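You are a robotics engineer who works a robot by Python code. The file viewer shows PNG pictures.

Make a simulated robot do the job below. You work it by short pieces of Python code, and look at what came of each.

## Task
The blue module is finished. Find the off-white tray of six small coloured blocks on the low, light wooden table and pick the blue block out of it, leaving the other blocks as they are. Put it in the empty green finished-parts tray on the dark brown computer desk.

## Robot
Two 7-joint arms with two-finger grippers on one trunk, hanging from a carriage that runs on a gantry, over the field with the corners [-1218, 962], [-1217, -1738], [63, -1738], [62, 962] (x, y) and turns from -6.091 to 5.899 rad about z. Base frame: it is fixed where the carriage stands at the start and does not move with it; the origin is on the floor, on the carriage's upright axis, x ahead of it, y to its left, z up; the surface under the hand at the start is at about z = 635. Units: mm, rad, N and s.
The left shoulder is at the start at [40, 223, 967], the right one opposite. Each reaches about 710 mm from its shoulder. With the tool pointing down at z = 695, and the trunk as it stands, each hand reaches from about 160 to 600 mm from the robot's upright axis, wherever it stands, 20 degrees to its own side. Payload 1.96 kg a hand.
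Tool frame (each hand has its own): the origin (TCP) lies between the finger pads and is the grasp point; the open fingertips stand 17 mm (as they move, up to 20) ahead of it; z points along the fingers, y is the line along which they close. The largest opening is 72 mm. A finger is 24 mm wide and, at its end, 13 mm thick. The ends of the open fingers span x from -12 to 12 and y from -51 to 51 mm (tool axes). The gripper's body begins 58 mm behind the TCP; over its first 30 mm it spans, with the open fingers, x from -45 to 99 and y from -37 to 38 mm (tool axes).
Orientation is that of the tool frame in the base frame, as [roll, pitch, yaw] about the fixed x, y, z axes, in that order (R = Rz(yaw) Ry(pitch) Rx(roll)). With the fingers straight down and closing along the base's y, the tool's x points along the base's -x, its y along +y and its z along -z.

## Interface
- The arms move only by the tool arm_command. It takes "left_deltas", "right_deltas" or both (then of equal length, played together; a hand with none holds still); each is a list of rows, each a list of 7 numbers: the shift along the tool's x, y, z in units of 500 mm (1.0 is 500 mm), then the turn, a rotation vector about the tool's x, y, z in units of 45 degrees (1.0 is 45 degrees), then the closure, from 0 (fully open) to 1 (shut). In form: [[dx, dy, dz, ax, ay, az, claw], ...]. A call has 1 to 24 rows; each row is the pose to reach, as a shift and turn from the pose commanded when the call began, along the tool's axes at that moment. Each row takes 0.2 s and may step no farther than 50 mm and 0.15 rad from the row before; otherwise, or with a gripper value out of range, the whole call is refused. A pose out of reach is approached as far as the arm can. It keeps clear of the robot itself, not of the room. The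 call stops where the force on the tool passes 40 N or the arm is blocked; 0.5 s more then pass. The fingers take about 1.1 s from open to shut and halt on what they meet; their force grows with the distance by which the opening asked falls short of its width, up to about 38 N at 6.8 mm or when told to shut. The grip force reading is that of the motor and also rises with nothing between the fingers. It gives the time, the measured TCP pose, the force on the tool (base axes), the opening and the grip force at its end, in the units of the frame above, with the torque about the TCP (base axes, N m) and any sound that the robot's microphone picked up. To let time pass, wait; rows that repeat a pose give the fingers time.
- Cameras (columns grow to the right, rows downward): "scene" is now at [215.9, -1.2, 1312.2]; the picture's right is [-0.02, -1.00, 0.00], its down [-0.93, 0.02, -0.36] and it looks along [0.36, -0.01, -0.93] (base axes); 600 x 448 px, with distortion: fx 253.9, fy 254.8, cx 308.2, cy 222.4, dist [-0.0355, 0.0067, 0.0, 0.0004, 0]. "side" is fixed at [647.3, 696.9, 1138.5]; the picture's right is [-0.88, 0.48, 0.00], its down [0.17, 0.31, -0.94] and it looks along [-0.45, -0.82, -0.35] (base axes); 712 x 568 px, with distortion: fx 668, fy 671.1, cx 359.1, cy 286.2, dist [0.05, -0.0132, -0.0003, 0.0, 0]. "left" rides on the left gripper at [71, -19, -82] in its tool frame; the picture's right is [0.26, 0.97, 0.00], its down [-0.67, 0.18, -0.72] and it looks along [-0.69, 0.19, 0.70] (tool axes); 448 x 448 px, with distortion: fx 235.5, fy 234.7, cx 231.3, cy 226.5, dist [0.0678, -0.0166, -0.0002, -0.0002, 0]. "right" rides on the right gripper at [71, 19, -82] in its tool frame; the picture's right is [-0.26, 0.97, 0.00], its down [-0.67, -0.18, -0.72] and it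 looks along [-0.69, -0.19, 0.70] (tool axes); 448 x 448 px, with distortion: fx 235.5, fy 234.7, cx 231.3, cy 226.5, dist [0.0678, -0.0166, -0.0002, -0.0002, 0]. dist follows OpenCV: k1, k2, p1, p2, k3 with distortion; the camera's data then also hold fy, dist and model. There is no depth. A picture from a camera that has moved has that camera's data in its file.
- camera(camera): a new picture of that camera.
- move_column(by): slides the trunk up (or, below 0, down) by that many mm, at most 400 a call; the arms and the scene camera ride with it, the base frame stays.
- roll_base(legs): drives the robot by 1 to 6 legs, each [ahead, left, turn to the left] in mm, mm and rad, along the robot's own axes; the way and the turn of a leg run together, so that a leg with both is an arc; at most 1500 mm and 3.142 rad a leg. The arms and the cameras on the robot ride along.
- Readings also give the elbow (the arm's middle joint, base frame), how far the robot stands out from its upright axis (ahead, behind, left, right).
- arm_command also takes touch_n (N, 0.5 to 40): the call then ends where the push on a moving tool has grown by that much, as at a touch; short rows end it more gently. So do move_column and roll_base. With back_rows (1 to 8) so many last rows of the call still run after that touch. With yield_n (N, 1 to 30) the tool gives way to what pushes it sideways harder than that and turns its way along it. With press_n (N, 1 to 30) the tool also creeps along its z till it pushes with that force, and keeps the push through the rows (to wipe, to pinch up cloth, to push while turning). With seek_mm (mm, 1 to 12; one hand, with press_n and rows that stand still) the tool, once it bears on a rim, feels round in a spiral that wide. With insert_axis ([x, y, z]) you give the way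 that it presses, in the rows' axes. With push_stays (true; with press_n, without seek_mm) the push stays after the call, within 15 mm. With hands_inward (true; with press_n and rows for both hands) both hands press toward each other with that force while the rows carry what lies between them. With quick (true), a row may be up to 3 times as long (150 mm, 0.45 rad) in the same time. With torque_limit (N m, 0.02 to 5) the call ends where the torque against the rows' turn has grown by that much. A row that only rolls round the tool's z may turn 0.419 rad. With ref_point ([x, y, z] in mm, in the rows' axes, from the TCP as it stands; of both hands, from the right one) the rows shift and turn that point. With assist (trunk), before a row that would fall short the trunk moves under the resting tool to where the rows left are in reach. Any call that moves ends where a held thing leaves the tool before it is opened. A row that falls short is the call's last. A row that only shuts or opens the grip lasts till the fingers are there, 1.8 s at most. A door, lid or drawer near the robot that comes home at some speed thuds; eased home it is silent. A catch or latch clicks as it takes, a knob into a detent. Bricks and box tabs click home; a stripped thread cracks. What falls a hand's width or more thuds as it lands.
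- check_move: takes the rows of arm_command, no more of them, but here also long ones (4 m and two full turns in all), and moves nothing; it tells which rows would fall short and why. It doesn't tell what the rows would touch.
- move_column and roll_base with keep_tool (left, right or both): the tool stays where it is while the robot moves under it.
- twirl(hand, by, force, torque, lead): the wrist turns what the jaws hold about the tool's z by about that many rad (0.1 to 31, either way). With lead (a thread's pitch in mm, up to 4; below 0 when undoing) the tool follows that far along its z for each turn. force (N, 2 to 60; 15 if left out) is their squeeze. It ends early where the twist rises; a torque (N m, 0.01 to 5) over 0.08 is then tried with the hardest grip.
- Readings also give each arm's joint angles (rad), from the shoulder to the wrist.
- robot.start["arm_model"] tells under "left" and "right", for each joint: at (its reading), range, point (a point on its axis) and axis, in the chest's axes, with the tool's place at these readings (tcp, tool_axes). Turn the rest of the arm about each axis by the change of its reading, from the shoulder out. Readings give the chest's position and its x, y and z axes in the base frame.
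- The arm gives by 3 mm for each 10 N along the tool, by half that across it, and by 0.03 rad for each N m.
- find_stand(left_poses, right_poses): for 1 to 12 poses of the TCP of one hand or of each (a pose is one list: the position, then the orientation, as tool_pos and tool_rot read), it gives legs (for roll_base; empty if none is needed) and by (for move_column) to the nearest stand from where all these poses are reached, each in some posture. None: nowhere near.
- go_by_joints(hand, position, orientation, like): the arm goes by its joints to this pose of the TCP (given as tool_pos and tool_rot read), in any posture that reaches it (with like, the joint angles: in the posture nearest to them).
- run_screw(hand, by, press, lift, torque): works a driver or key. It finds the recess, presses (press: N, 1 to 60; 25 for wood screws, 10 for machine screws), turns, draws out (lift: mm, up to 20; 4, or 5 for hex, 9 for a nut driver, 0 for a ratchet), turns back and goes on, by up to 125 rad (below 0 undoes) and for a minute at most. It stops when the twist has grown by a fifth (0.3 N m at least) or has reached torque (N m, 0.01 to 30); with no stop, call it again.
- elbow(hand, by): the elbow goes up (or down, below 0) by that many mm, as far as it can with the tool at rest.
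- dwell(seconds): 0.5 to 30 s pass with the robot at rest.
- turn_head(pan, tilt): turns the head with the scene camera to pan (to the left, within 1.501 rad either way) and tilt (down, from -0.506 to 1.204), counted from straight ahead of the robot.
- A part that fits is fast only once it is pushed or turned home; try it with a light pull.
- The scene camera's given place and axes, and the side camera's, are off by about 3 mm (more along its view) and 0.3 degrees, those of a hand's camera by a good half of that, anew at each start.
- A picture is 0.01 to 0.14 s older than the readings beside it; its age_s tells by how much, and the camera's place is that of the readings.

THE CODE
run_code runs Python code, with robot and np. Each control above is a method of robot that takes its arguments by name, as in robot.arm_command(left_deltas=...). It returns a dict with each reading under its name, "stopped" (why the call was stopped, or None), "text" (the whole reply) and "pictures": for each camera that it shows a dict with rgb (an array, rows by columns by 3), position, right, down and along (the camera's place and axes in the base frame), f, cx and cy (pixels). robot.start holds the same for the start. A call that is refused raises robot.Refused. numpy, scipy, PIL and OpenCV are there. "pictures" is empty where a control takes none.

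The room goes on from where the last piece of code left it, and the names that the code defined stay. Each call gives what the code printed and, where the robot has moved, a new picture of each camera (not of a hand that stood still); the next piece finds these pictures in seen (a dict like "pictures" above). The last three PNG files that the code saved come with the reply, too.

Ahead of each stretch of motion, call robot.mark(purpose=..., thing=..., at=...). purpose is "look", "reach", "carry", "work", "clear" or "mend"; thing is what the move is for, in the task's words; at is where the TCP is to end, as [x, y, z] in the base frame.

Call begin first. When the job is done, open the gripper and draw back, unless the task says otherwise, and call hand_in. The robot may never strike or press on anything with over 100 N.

Request:
begin()

```text
The code runs in /workdir/runs/start0.
time: 0.0
left_tool_pos: [361.0, 306.6, 894.0]
left_tool_rot: [3.14, 0.0, 3.141]
left_ft_force: [0.6, 0.1, -0.4]
left_moment: [-0.01, 0.01, 0.02]
left_gripper_width: 71.8
left_grasp_force: 0.0
left_joint angles: [2.868, 0.037, -0.283, 1.948, -0.068, -0.92, -0.227]
left_elbow: [138.6, 240.2, 1211.8]
right_tool_pos: [366.1, -37.2, 879.6]
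right_tool_rot: [3.14, 0.0, -3.141]
right_ft_force: [0.2, 0.2, -0.5]
right_moment: [-0.01, 0.01, -0.04]
right_gripper_width: 72.2
right_grasp_force: 0.1
right_joint angles: [2.569, -0.016, 0.82, 1.714, 0.665, -0.892, 0.19]
right_elbow: [197.0, -197.4, 1176.1]
trunk travel left (down, up): [-450.0, 390.0]
robot x, y, heading: [-0.3, -5.1, 0.002]
stands out: [411.0, 94.0, 358.0, 285.0]
chest position: [0.4, 0.8, 967.4]
chest axes: [[1.0, 0.0, 0.0], [0.0, 1.0, 0.0], [0.0, 0.0, 1.0]]
head pan, tilt: [-0.023, 1.201]
at 0 s; pictures: scene, right, left, side
```

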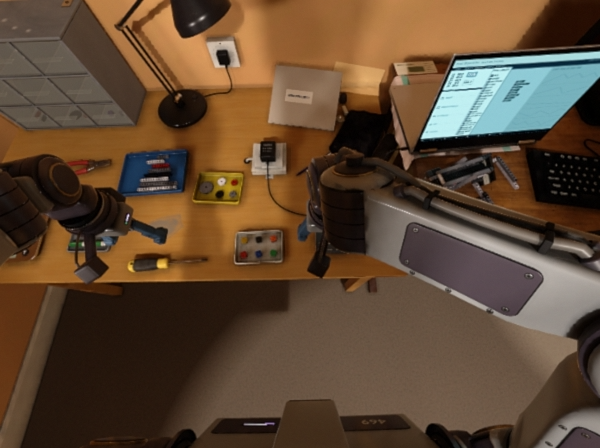

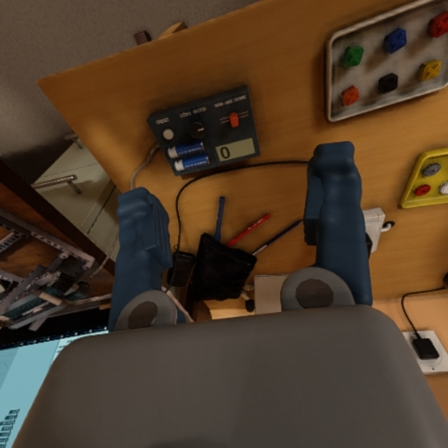

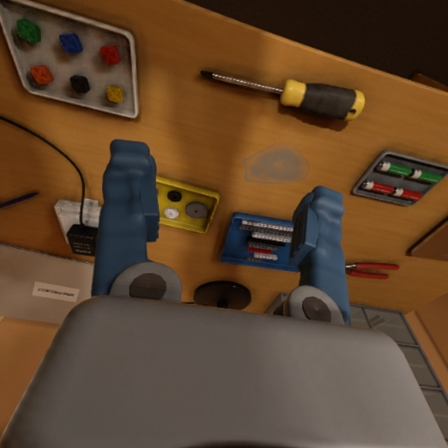

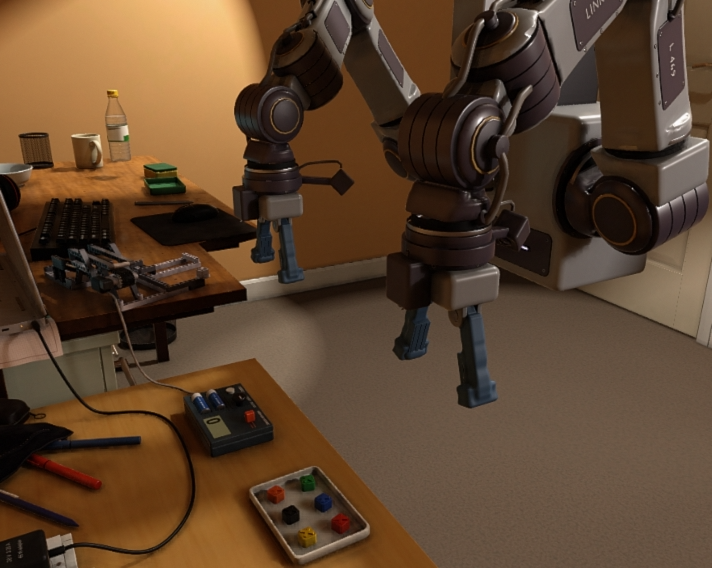

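```python
from PIL import Image
import cv2, os
print(robot.start.keys())
P=robot.start['pictures']
for k,v in P.items():
    print(k,{a:(b if a!='rgb' else b.shape) for a,b in v.items()})
def crop(p,box,s,name):
    im=Image.fromarray(np.asarray(p['rgb']).astype(np.uint8)).crop(box)
    im=im.resize((im.width*s,im.height*s),Image.BICUBIC); im.save(name)
crop(P['side'],(230,450,390,568),6,'a.png')
crop(P['side'],(0,80,280,320),4,'b.png')
crop(P['scene'],(200,200,330,290),8,'c.png')
print(robot.start['arm_model'])
```

```text
dict_keys(['stopped', 'text', 'time', 'left_tool_pos', 'left_tool_rot', 'left_ft_force', 'left_moment', 'left_gripper_width', 'left_grasp_force', 'left_joint angles', 'left_elbow', 'right_tool_pos', 'right_tool_rot', 'right_ft_force', 'right_moment', 'right_gripper_width', 'right_grasp_force', 'right_joint angles', 'right_elbow', 'trunk travel left (down, up)', 'robot x, y, heading', 'stands out', 'chest position', 'chest axes', 'head pan, tilt', 'pictures', 'arm_model'])
scene {'position': array([ 2.1590e+02, -1.2000e+00,  1.3122e+03]), 'right': array([-0.0223, -0.9998,  0.    ]), 'down': array([-0.9318,  0.0207, -0.3624]), 'along': array([ 0.3623, -0.0081, -0.932 ]), 'f': 253.9, 'cx': 308.2, 'cy': 222.4, 'fy': 254.8, 'dist': array([-0.0355,  0.0067,  0.    ,  0.0004,  0.    ]), 'model': 'radial', 'age_s': 0.041, 'rgb': (448, 600, 3)}
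right {'position': array([294.8, -18.6, 961. ]), 'right': array([2.608e-01, 9.654e-01, 6.000e-04]), 'down': array([ 0.6752, -0.1828,  0.7145]), 'along': array([ 0.6899, -0.186 , -0.6996]), 'f': 235.5, 'cx': 231.3, 'cy': 226.5, 'fy': 234.7, 'dist': array([ 0.0678, -0.0166, -0.0002, -0.0002,  0.    ]), 'model': 'radial', 'age_s': 0.053, 'rgb': (448, 448, 3)}
left {'position': array([290.5, 287.6, 976.6]), 'right': array([-0.2609,  0.9654,  0.0018]), 'down': array([0.6745, 0.1809, 0.7158]), 'along': array([ 0.6906,  0.188 , -0.6983]), 'f': 235.5, 'cx': 231.3, 'cy': 226.5, 'fy': 234.7, 'dist': array([ 0.0678, -0.0166, -0.0002, -0.0002,  0.    ]), 'model': 'radial', 'age_s': 0.031, 'rgb': (448, 448, 3)}
side {'position': array([ 647.3,  696.9, 1138.5]), 'right': array([-0.8784,  0.4779,  0.    ]), 'down': array([ 0.1683,  0.3094, -0.9359]), 'along': array([-0.4473, -0.8221, -0.3522]), 'f': 668.0, 'cx': 359.1, 'cy': 286.2, 'fy': 671.1, 'dist': array([ 0.05  , -0.0132, -0.0003,  0.    ,  0.    ]), 'model': 'radial', 'age_s': 0.032, 'rgb': (568, 712, 3)}
{'left': {'at': [2.86758, 0.037, -0.28274, 1.94709, -0.06842, -0.91996, -0.22777], 'range': [[-1.15192, 2.96706], [-0.40143, 2.56563], [-2.56563, 2.56563], [0.03491, 2.51327], [-1.46608, 1.46608], [-2.00713, 2.00713], [-3.00197, 3.00197]], 'point': [[40.0, 157.9, 0.0], [40.0, 222.7, 0.0], [61.1, 225.6, 75.2], [136.1, 240.0, 243.2], [307.0, 294.0, 142.0], [360.8, 306.4, 100.0], [360.8, 306.4, 45.0]], 'axis': [[0.0, -1.0, 0.0], [-0.9627, 0.0, 0.2706], [-0.2704, -0.0369, -0.962], [-0.2781, 0.9597, 0.0414], [0.5902, 0.1368, 0.7956], [0.2257, -0.9742, 0.0], [0.0, 0.0, 1.0]], 'slides': [False, False, False, False, False, False, False], 'tcp': [360.8, 306.4, -73.0], 'tool_axes': [[-1.0, 0.0001, 0.0], [0.0001, 1.0, 0.0], [0.0, 0.0, -1.0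]]}, 'right': {'at': [2.5693, -0.01501, 0.821, 1.71374, 0.66497, -0.89117, 0.19042], 'range': [[-1.15192, 2.96706], [-0.40143, 2.56563], [-2.56563, 2.56563], [0.03491, 2.51327], [-1.46608, 1.46608], [-2.00713, 2.00713], [-3.00197, 3.00197]], 'point': [[40.0, -157.9, 0.0], [40.0, -222.7, 0.0], [82.3, -221.5, 65.7], [196.8, -198.4, 208.6], [312.7, -47.8, 129.4], [365.7, -37.6, 85.8], [365.8, -37.5, 30.8]], 'axis': [[0.0, -1.0, 0.0], [0.8407, 0.0, -0.5415], [0.5414, 0.0151, 0.8406], [-0.6208, 0.6814, 0.3876], [-0.6167, -0.1191, -0.7782], [0.1898, -0.9818, -0.0001], [0.0005, 0.0002, -1.0]], 'slides': [False, False, False, False, False, False, False], 'tcp': [365.8, -37.5, -87.2], 'tool_axes': [[-1.0, -0.0006, -0.0005], [-0.0006, 1.0, 0.0002], [0.0005, 0.0002, -1.0]]}}
at 0 s; pictures: a.png, b.png, c.png
```

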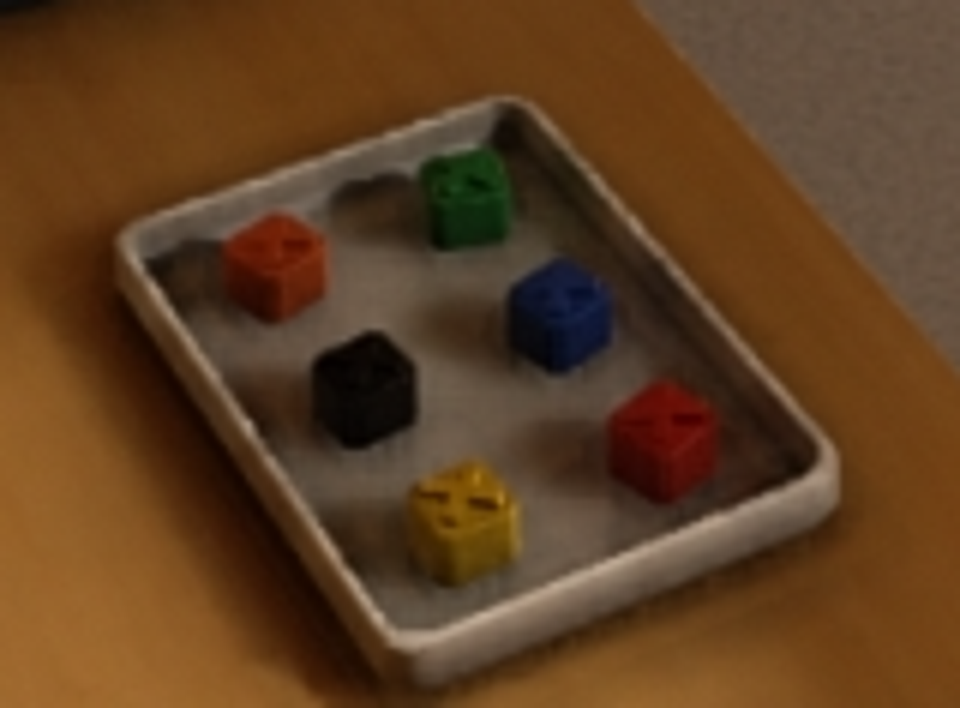

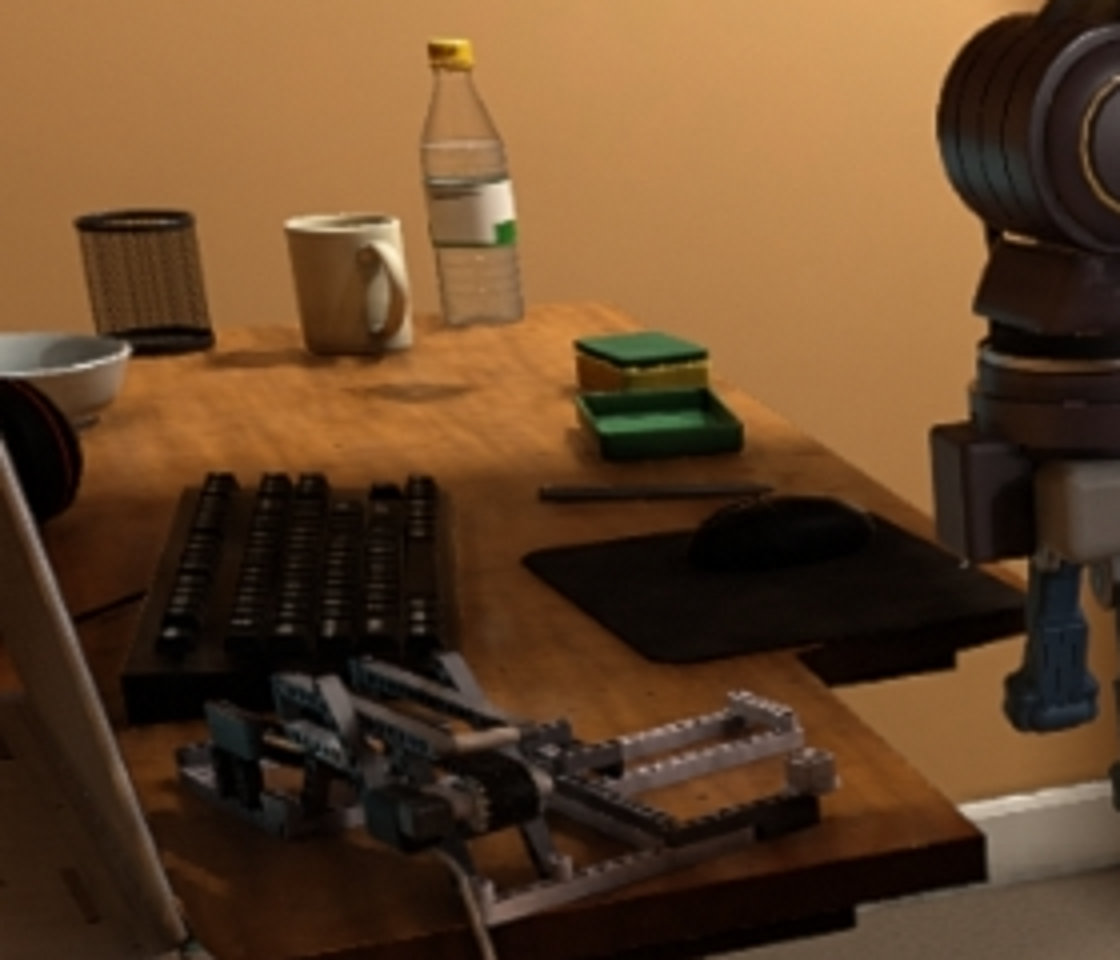

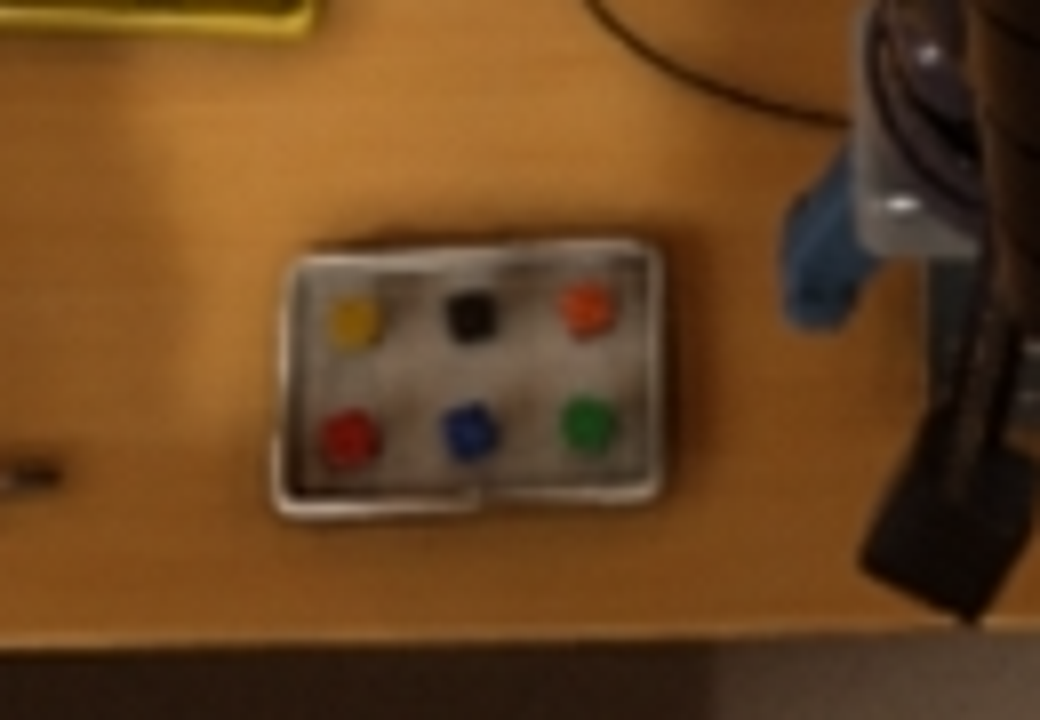

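```python
crop(P['left'],(0,0,150,130),7,'a.png')
crop(P['right'],(310,0,448,130),7,'b.png')
def K(p): return np.array([[p['f'],0,p['cx']],[0,p['fy'],p['cy']],[0,0,1.]])
def Rc(p): return np.array([p['right'],p['down'],p['along']])
def ray(p,u,v):
    x=cv2.undistortPoints(np.array([[[u,v]]],float),K(p),np.array(p['dist'],float))[0,0]
    d=Rc(p).T@np.array([x[0],x[1],1.]); return np.array(p['position'],float),d/np.linalg.norm(d)
def onz(p,u,v,z):
    o,d=ray(p,u,v); return o+d*(z-o[2])/d[2]
def proj(p,X):
    X=np.atleast_2d(np.array(X,float)); c=(X-p['position'])@Rc(p).T
    return cv2.projectPoints(c,np.zeros(3),np.zeros(3),K(p),np.array(p['dist'],float))[0][:,0]
def tri(obs):
    A=np.zeros((3,3));b=np.zeros(3)
    for p,u,v in obs:
        o,d=ray(p,u,v);M=np.eye(3)-np.outer(d,d);A+=M;b+=M@o
    X=np.linalg.solve(A,b)
    return X,[np.round(proj(p,X)[0]-[u,v],1) for p,u,v in obs]
def s(box,sc,x,y): return box[0]+(x+.5)/sc-.5, box[1]+(y+.5)/sc-.5
sd={'blue':(561,315),'green':(467,198),'red':(664,440),'orange':(276,266),'black':(365,389),'yellow':(464,521)}
sc={'blue':(470,433),'green':(588,426),'red':(351,439),'orange':(587,310),'black':(471,317),'yellow':(355,323)}
lf={'blue':(70.5,43),'green':(28,32),'red':(110,54),'orange':(41,75),'black':(80,84),'yellow':(114.5,93.5)}
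rt={'blue':(395.5,40),'green':(352,56),'red':(440,25),'orange':(350,96),'black':(388,83),'yellow':(430,70)}
for k in sd:
    print(k,tri([(P['side'],*s((230,450),6,*sd[k])),(P['scene'],*s((200,200),8,*sc[k])),(P['left'],*lf[k]),(P['right'],*rt[k])]))
```

```text
blue (array([386.33698441, 131.54150339, 645.43251037]), [array([-0.4,  0.8]), array([-0.8,  0.6]), array([-2. , -1.2]), array([-1.2,  2.3])])
green (array([388.07064242,  91.29289356, 645.37608546]), [array([-0.9,  0.9]), array([-0.6,  0.6]), array([-2.5, -2.2]), array([-0.2,  2. ])])
red (array([385.07756033, 171.1279798 , 645.49470983]), [array([-0.6,  0.9]), array([-0.6,  0.6]), array([-1.8, -0.6]), array([-0.4,  1.2])])
orange (array([428.38026839,  92.791915  , 645.78461729]), [array([-0.8,  0.7]), array([-0.6,  0.7]), array([-1.8, -1.1]), array([-0.5,  1.7])])
black (array([426.61102166, 132.99092656, 645.12975992]), [array([-0.4,  1.2]), array([-0.7,  0.8]), array([-2.1, -0.5]), array([-0.7,  1.9])])
yellow (array([425.1185733 , 172.82847034, 646.36099036]), [array([-0.7,  0.4]), array([-0.8,  0.7]), array([-1.2, -0.5]), array([-1.4,  1.9])])
at 0 s; pictures: a.png, b.png
```

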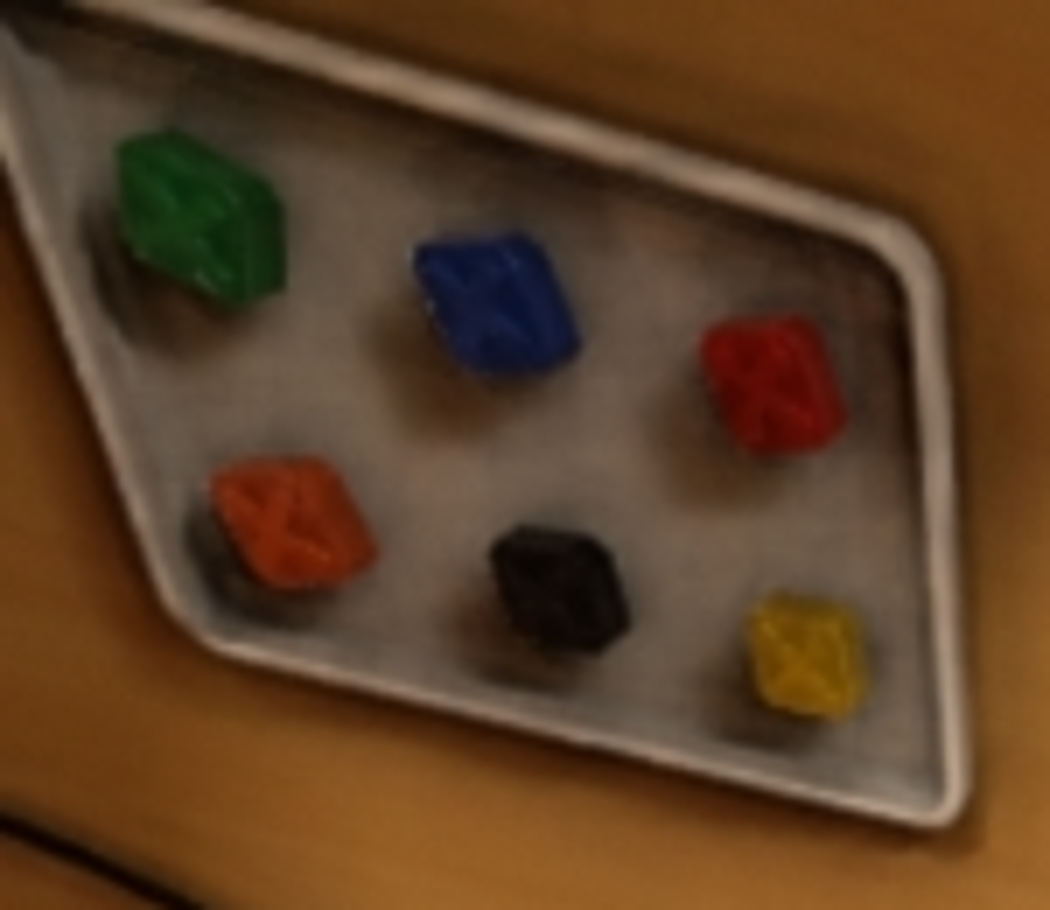

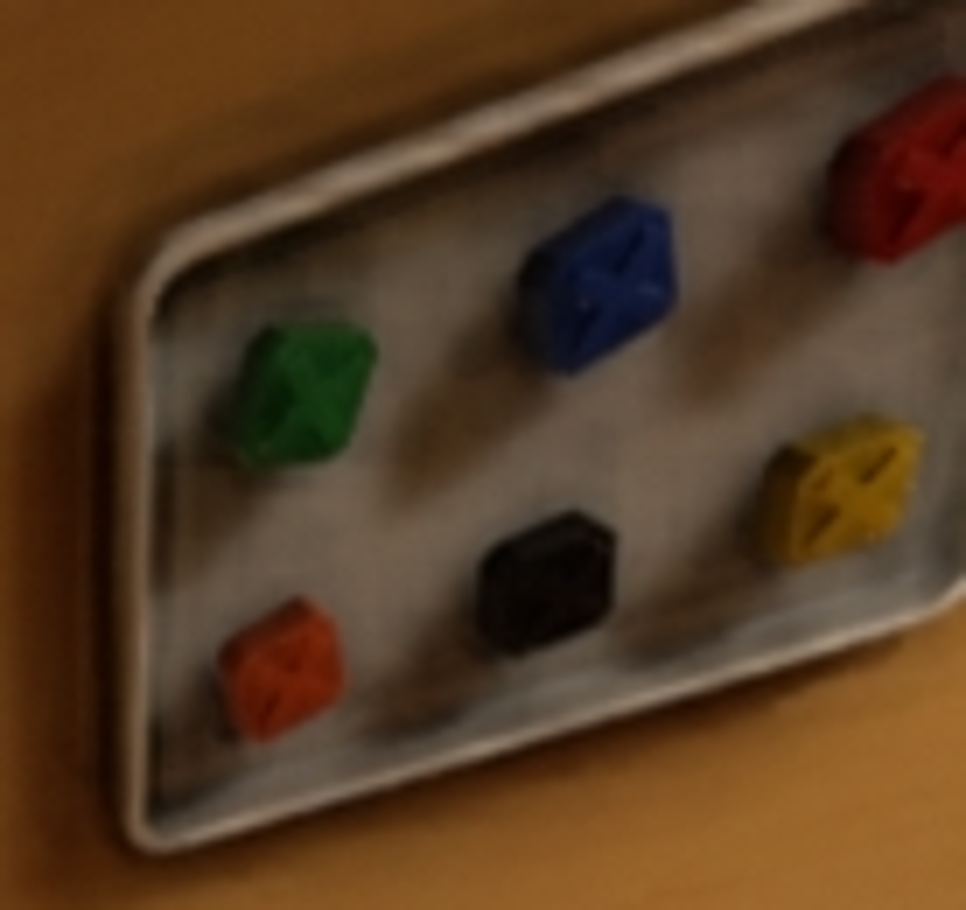

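```python
def rect(p,z,x0,x1,y0,y1,s=6):
    # picture up = +x, left = +y
    xs=np.arange(x1,x0,-1/s); ys=np.arange(y1,y0,-1/s)
    X,Y=np.meshgrid(xs,ys,indexing='ij')
    uv=proj(p,np.c_[X.ravel(),Y.ravel(),np.full(X.size,z)]).reshape(*X.shape,2).astype(np.float32)
    im=cv2.remap(np.asarray(p['rgb']).astype(np.uint8),uv[...,0],uv[...,1],cv2.INTER_CUBIC)
    return im
def gam(im,g=0.65): return (255*(im/255.)**g).astype(np.uint8)
ims=[gam(rect(P[k],652,350,465,55,210,4)) for k in ['side','scene','left','right']]
Image.fromarray(np.vstack([np.hstack(ims[:2]),np.hstack(ims[2:])])).save('a.png')
crop(P['scene'],(380,30,600,260),5,'b.png')
crop(P['side'],(0,220,300,460),4,'c.png')
```

```text
at 0 s; pictures: a.png, b.png, c.png
```

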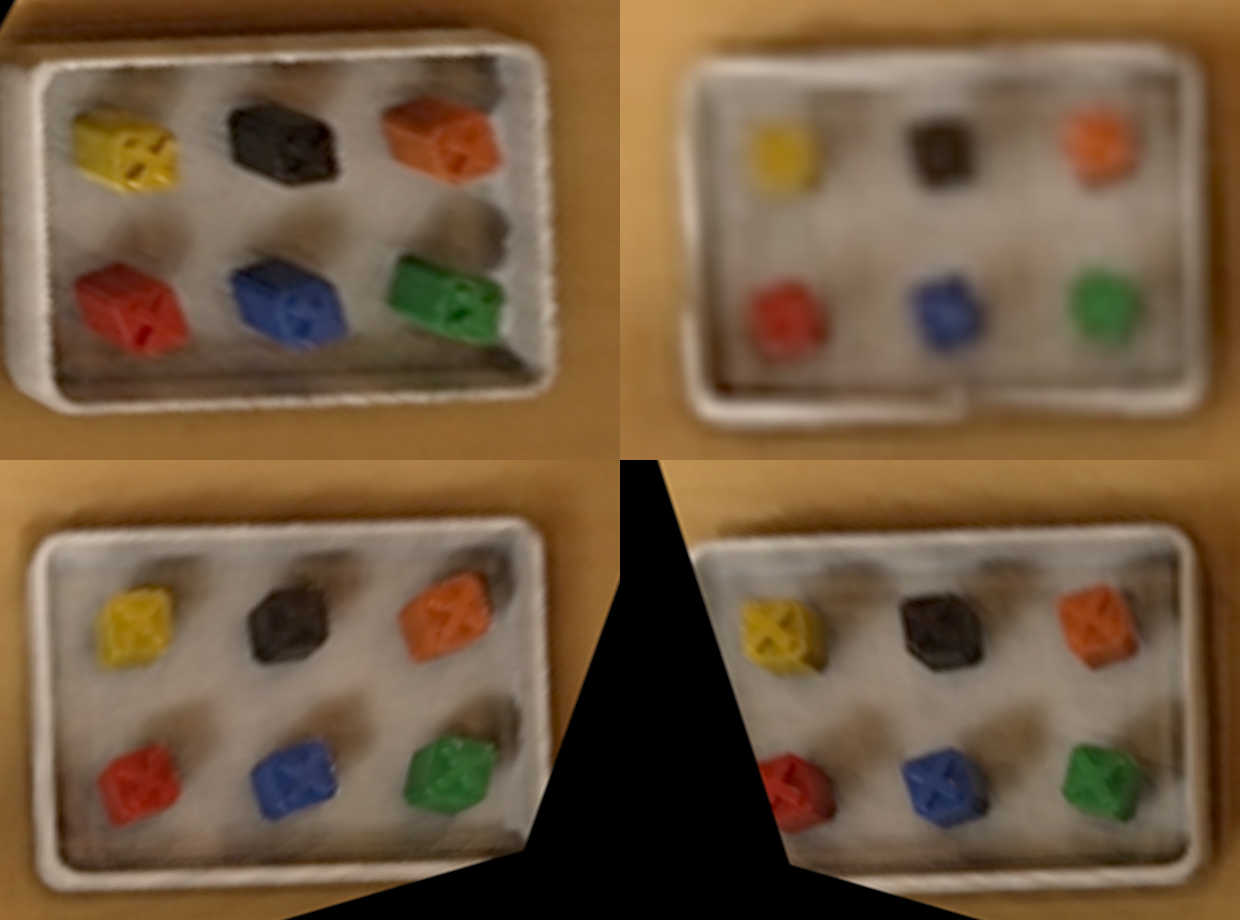

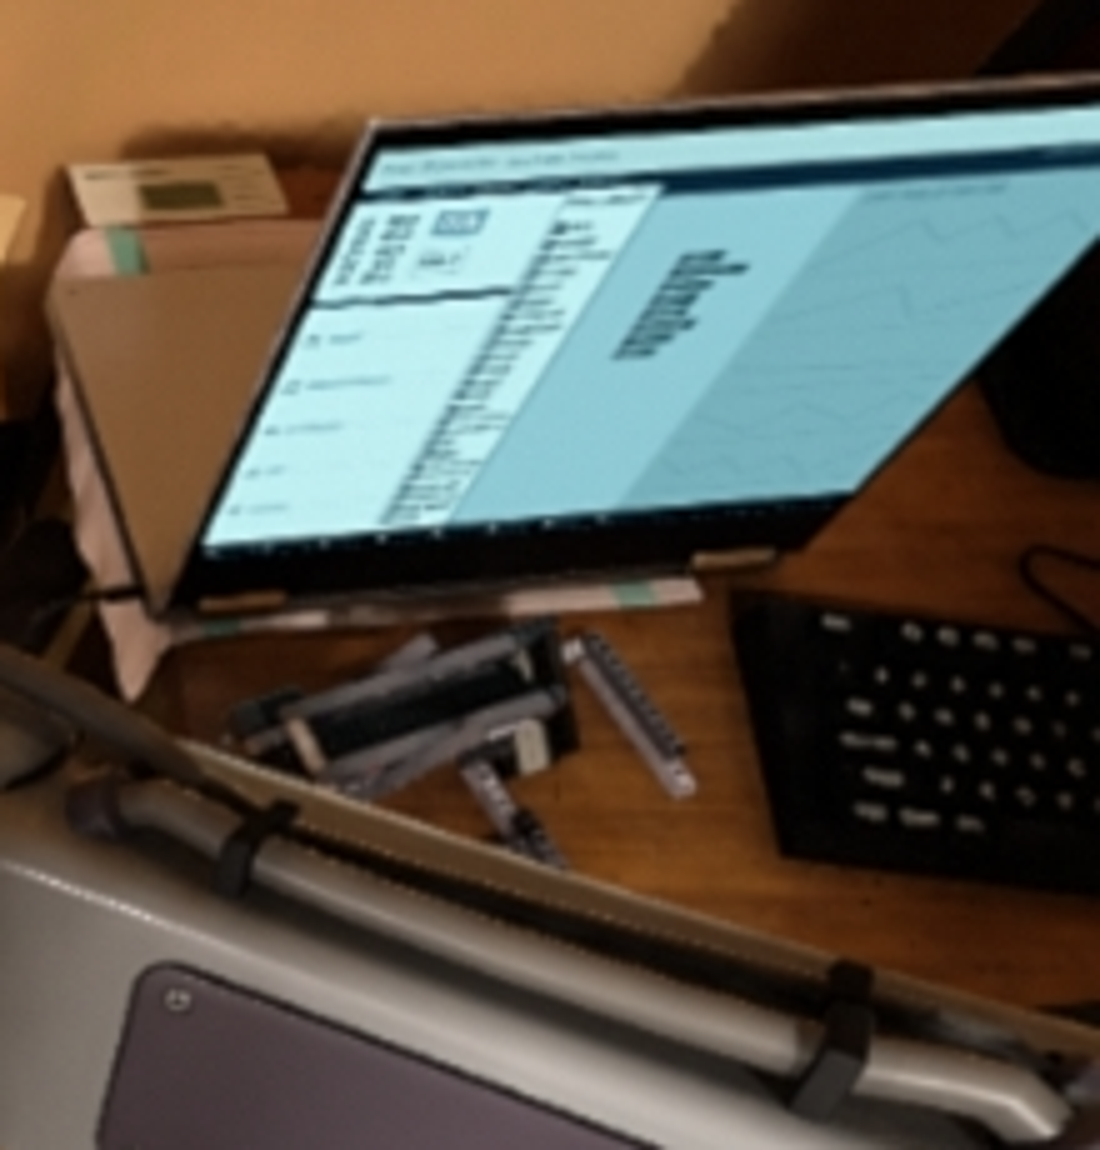

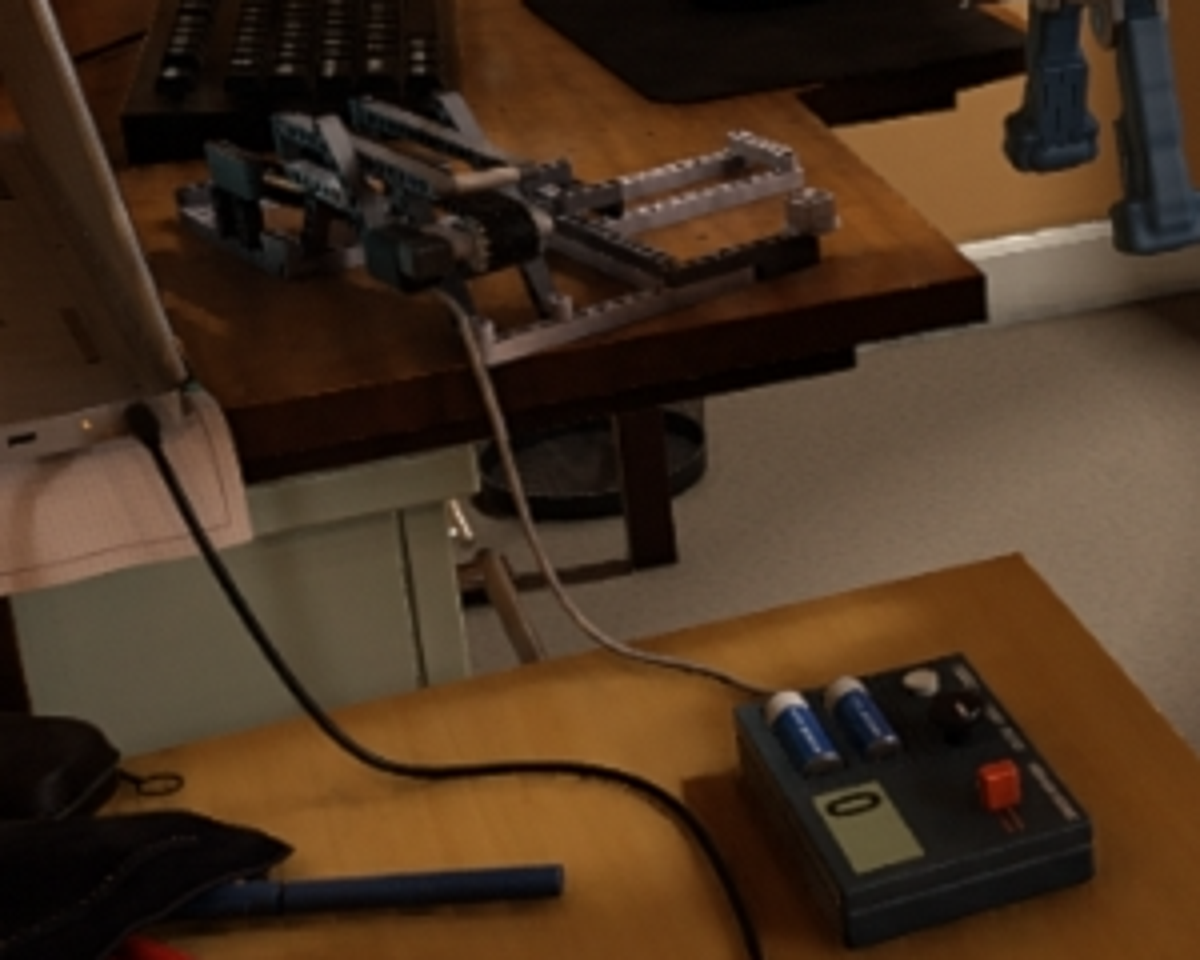

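```python
S=P['side'];C=P['scene']
print('kbd',tri([(S,*s((0,220),4,122,118)),(C,*s((380,30),5,735,590))]))
print('hinge',tri([(S,*s((0,220),4,190,392)),(C,*s((380,30),5,160,612))]))
print('table corner',tri([(S,*s((0,220),4,1018,553)),(P['right'],38,80)]))
for z in (740,760,780,800):
    print(z,'tray front',onz(S,*s((0,80),4,605,458),z).round(),onz(S,*s((0,80),4,742,452),z).round(),'desk corner',onz(S,*s((0,220),4,985,275),z).round(),'far',onz(S,*s((0,80),4,610,303),z).round(),'bottle',onz(S,*s((0,80),4,482,322),z).round())
crop(S,(370,250,530,420),6,'a.png')
crop(S,(120,145,210,210),12,'b.png')
im=gam(np.asarray(S['rgb']),0.6); Image.fromarray(im).resize((1424,1136),Image.BICUBIC).save('c.png')
```

```text
kbd (array([ 614.5572302 , -575.89382724,  782.51506375]), [array([-1. , -0.8]), array([-0.4,  0.8])])
hinge (array([ 617.11655135, -279.44220105,  764.59202498]), [array([-1.3, -0.9]), array([-0.3,  0.8])])
table corner (array([ 321.53155845, -261.33100462,  635.52794542]), [array([1.5, 0.6]), array([0.1, 2.5])])
740 tray front [  296. -1100.   740.] [  212. -1076.   740.] desk corner [ 313. -315.  740.] far [  159. -1702.   740.] bottle [  273. -1655.   740.]
760 tray front [  314. -1010.   760.] [ 234. -987.  760.] desk corner [ 330. -264.  760.] far [  184. -1581.   760.] bottle [  292. -1537.   760.]
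780 tray front [ 331. -919.  780.] [ 256. -898.  780.] desk corner [ 346. -213.  780.] far [  208. -1461.   780.] bottle [  311. -1419.   780.]
800 tray front [ 349. -829.  800.] [ 277. -809.  800.] desk corner [ 363. -163.  800.] far [  233. -1341.   800.] bottle [  330. -1301.   800.]
at 0 s; pictures: a.png, b.png, c.png
```

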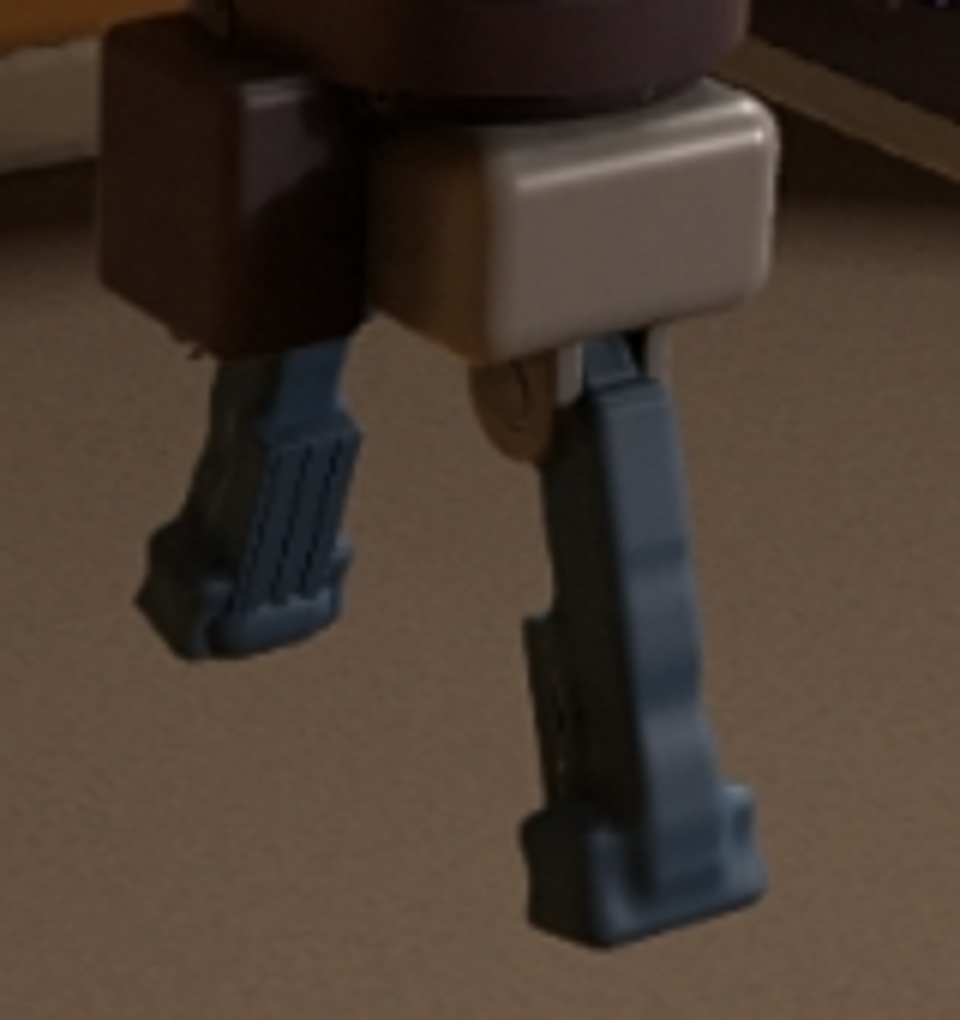

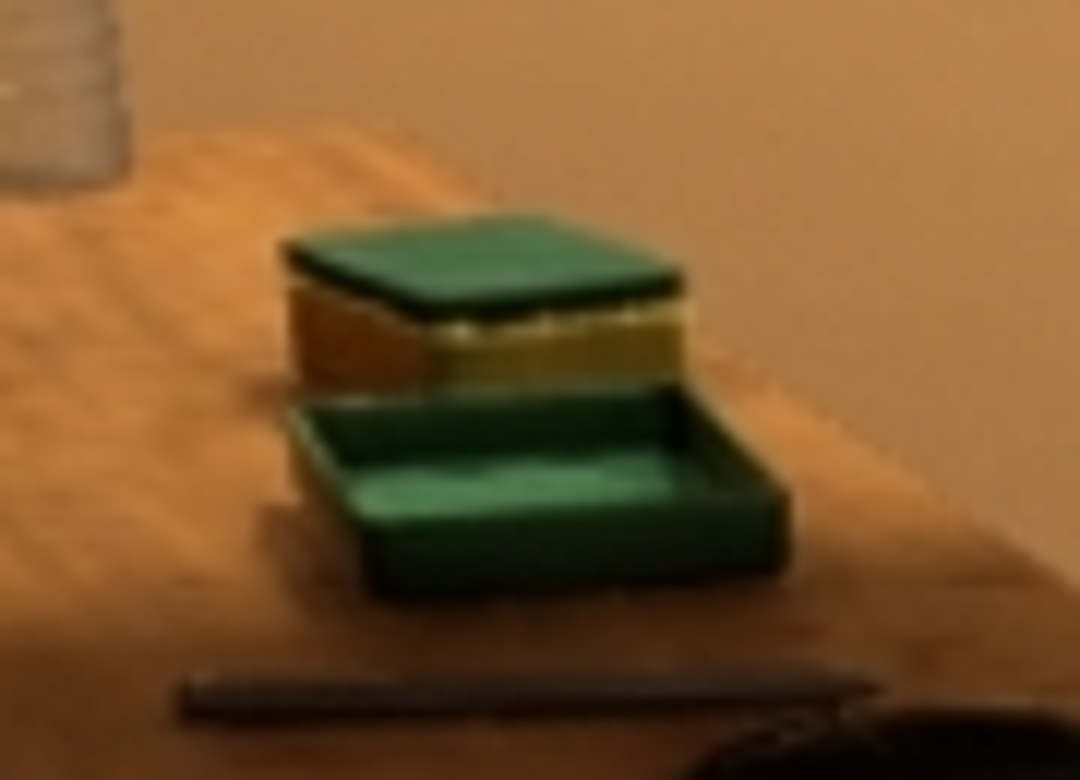

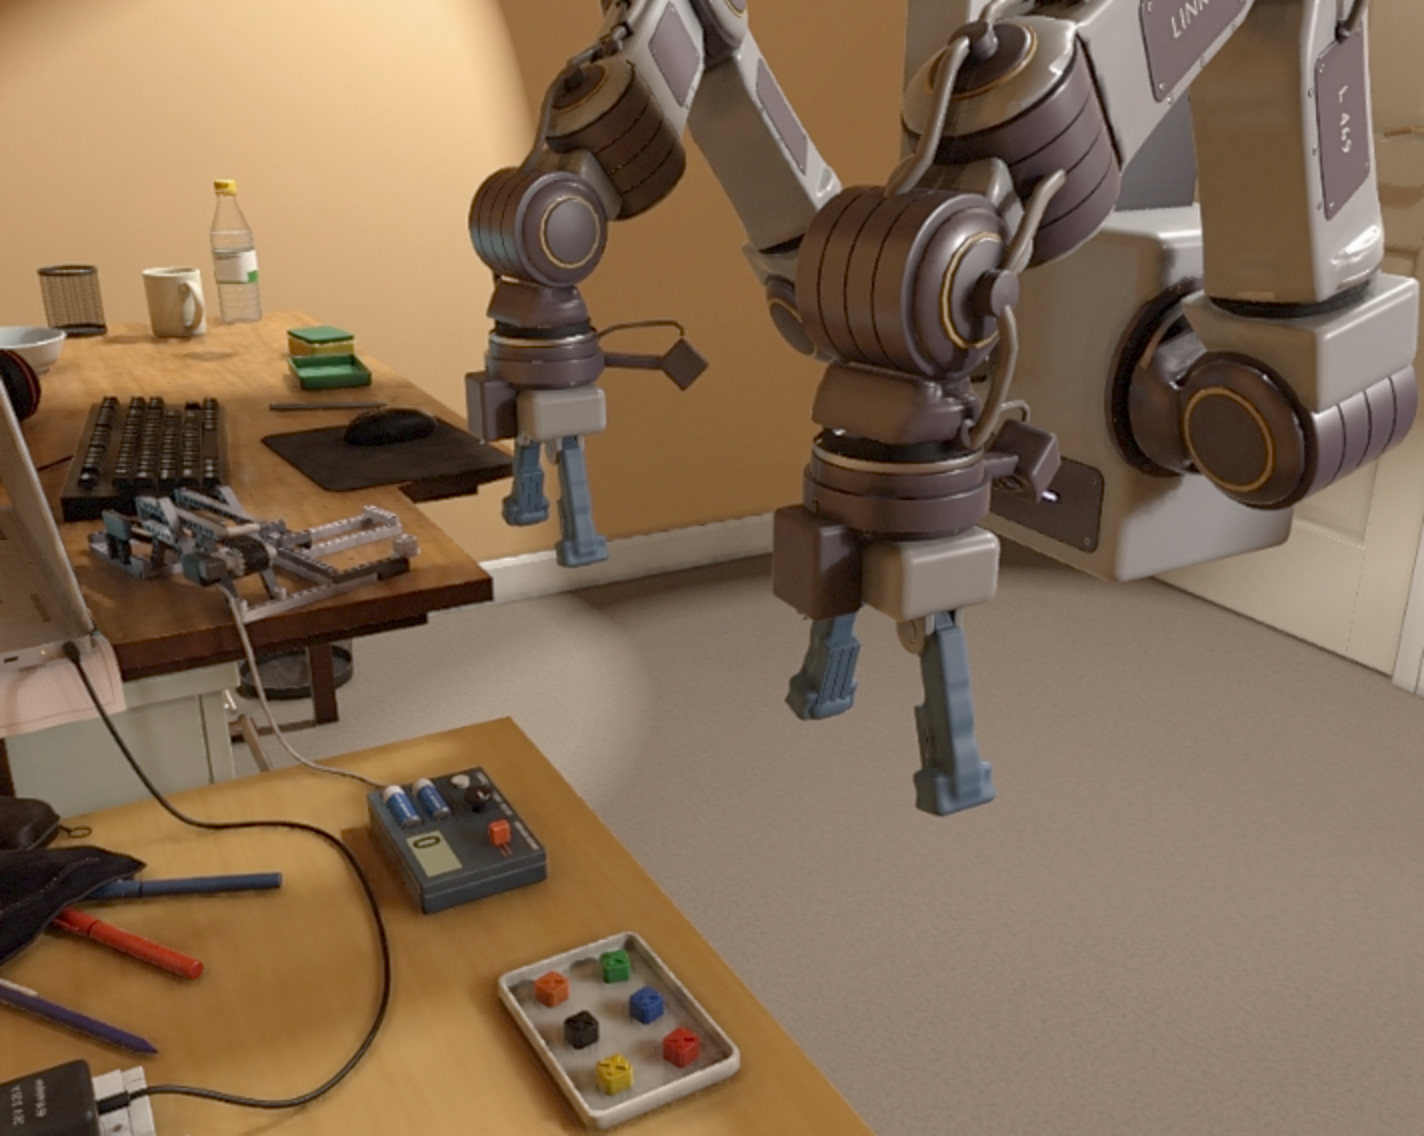

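```python
from scipy.spatial.transform import Rotation as Ro
def Rm(rpy): return Ro.from_euler('xyz',rpy).as_matrix()
def Rdown(yaw): return Ro.from_euler('z',yaw).as_matrix()@np.diag([-1.,1,-1])
def row(p0,R0,p,R,c):
    d=R0.T@(np.array(p)-p0)/500; a=Ro.from_matrix(R0.T@R).as_rotvec()/(np.pi/4)
    return [*map(float,d),*map(float,a),float(c)]
st=robot.start
for h in ('left','right'):
    p0=np.array(st[h+'_tool_pos']);R0=Rm(st[h+'_tool_rot'])
    r=[row(p0,R0,[388,132,720],Rdown(np.radians(20)),.6),row(p0,R0,[388,132,661],Rdown(np.radians(20)),.6),row(p0,R0,[388,100,900],Rdown(np.radians(20)),.6)]
    print(h,robot.check_move(**{h+'_deltas':r})['text'])
ims=[gam(rect(P[k],652,358,408,75,190,10)) for k in ['left','right']]
Image.fromarray(np.vstack(ims)).save('a.png')
```

```text
left every row is in reach
right right hand would fall short: row 1, 2, 3 (row 1: joint 2 at its end (1 is at the shoulder); short by 66.0 mm and 0.105 rad; no clear posture reaches the last pose from here; it does with the tool turned by [0.244, 0.087, 0.0] rad about the base axes; with assist the robot looks for a place from which the rows are in reach)
at 0 s; pictures: scene, side, a.png
```

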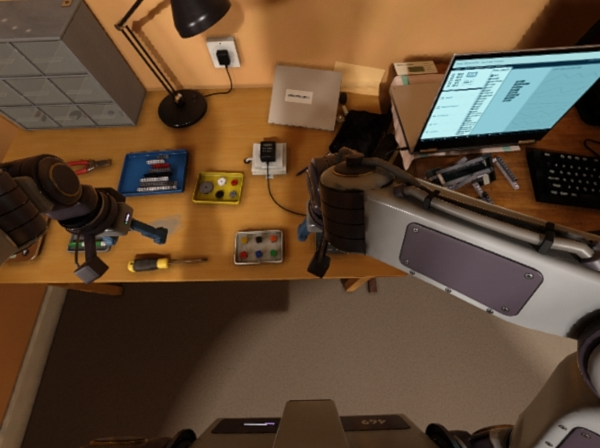

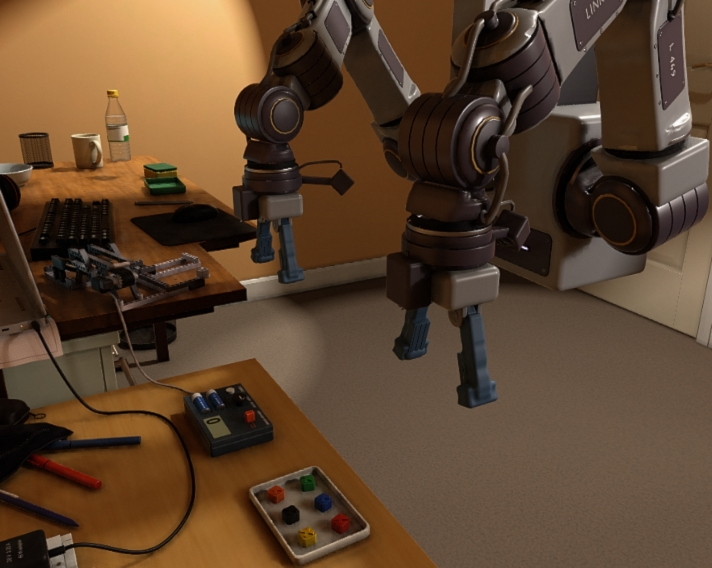

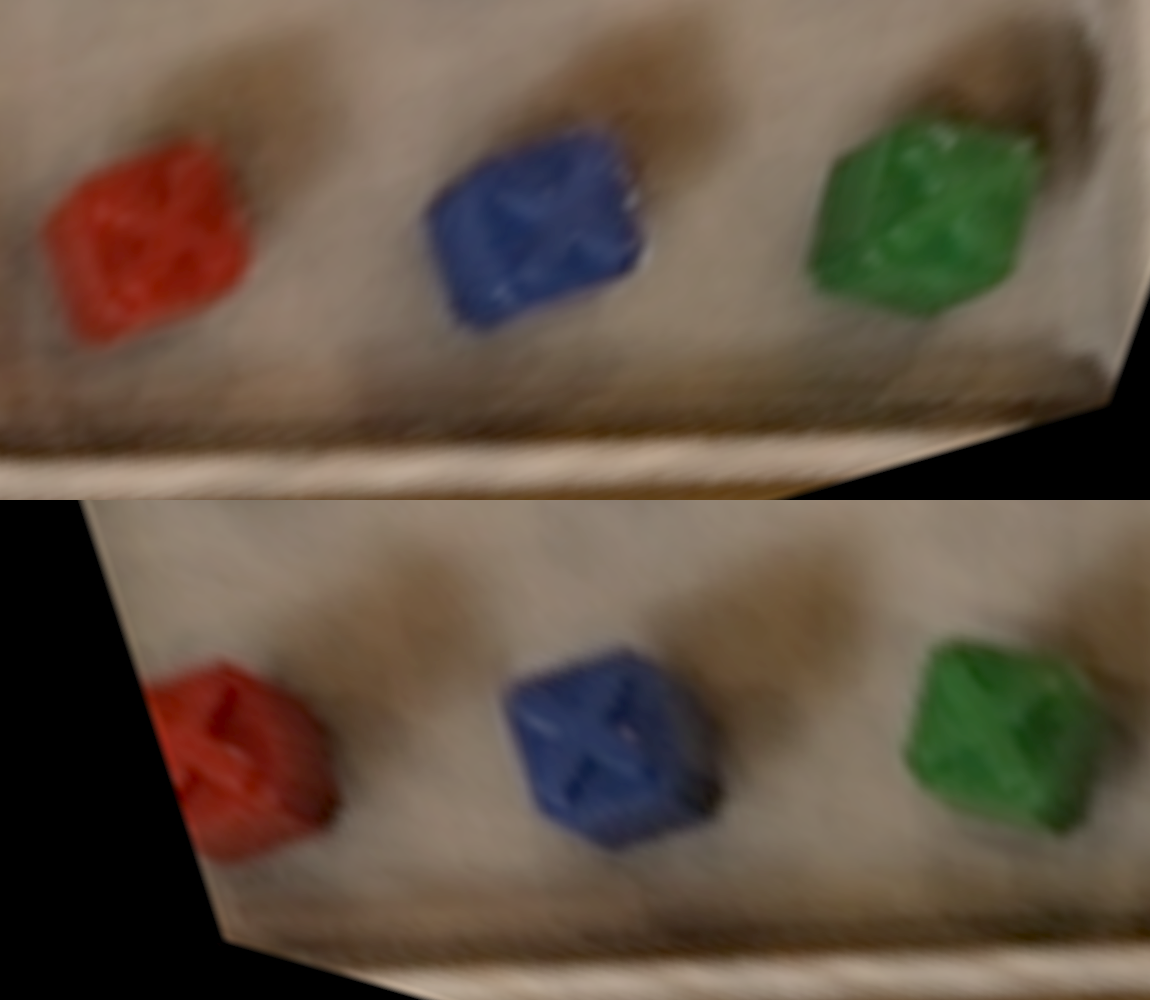

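```python
last=robot.start
def pose(h='left'): return np.array(last[h+'_tool_pos']),Rm(last[h+'_tool_rot'])
def ease(n): 
    t=np.arange(1,n+1)/n; return 0.35*t+0.65*(3*t*t-2*t**3)
def line(p1,R1,c0,c1,n,p0=None,R0=None,ctrl=None,cfrac=0.8):
    if p0 is None: p0,R0=pose()
    p1=np.array(p1,float); rv=Ro.from_matrix(R0.T@R1).as_rotvec(); rows=[]
    for i,u in enumerate(ease(n)):
        p=p0+(p1-p0)*u if ctrl is None else (1-u)**2*p0+2*u*(1-u)*np.array(ctrl)+u*u*p1
        rows.append(row(p0,R0,p,R0@Ro.from_rotvec(rv*u).as_matrix(),c0+(c1-c0)*min(1,(i+1)/n/cfrac)))
    return rows
YAW=np.radians(17)
tgt=[388,132.5,700]
rows=line(tgt,Rdown(YAW),0,0.68,10,ctrl=[385,150,790])
print(robot.check_move(left_deltas=rows)['text'])
robot.mark(purpose='reach',thing='blue block',at=tgt)
last=robot.arm_command(left_deltas=rows)
print(last['text'])
```

```text
every row is in reach
time: 2.5
left_tool_pos: [387.5, 131.0, 700.5]
left_tool_rot: [3.139, 0.002, -2.849]
left_ft_force: [-0.4, 0.4, 0.1]
left_moment: [-0.02, 0.01, 0.0]
left_gripper_width: 22.5
left_grasp_force: 0.0
left_joint angles: [2.265, -0.169, 0.201, 1.82, 0.056, -0.433, 0.529]
left_elbow: [254.0, 172.9, 1112.0]
right_tool_pos: [366.1, -37.2, 879.6]
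right_tool_rot: [3.14, 0.0, -3.141]
right_ft_force: [-0.9, -0.2, 0.6]
right_moment: [0.01, 0.03, -0.03]
right_gripper_width: 72.2
right_grasp_force: 0.1
right_joint angles: [2.569, -0.016, 0.82, 1.714, 0.665, -0.892, 0.19]
right_elbow: [197.0, -197.4, 1176.1]
left joints allow a turn about the tool's z of: [1.571, -2.793]
trunk travel left (down, up): [-450.0, 390.0]
robot x, y, heading: [-0.3, -5.1, 0.002]
stands out: [435.0, 94.0, 281.0, 285.0]
chest position: [0.4, 0.8, 967.4]
chest axes: [[1.0, 0.0, 0.0], [0.0, 1.0, 0.0], [0.0, 0.0, 1.0]]
head pan, tilt: [-0.023, 1.201]
at 3 s; pictures: scene, left, side
```

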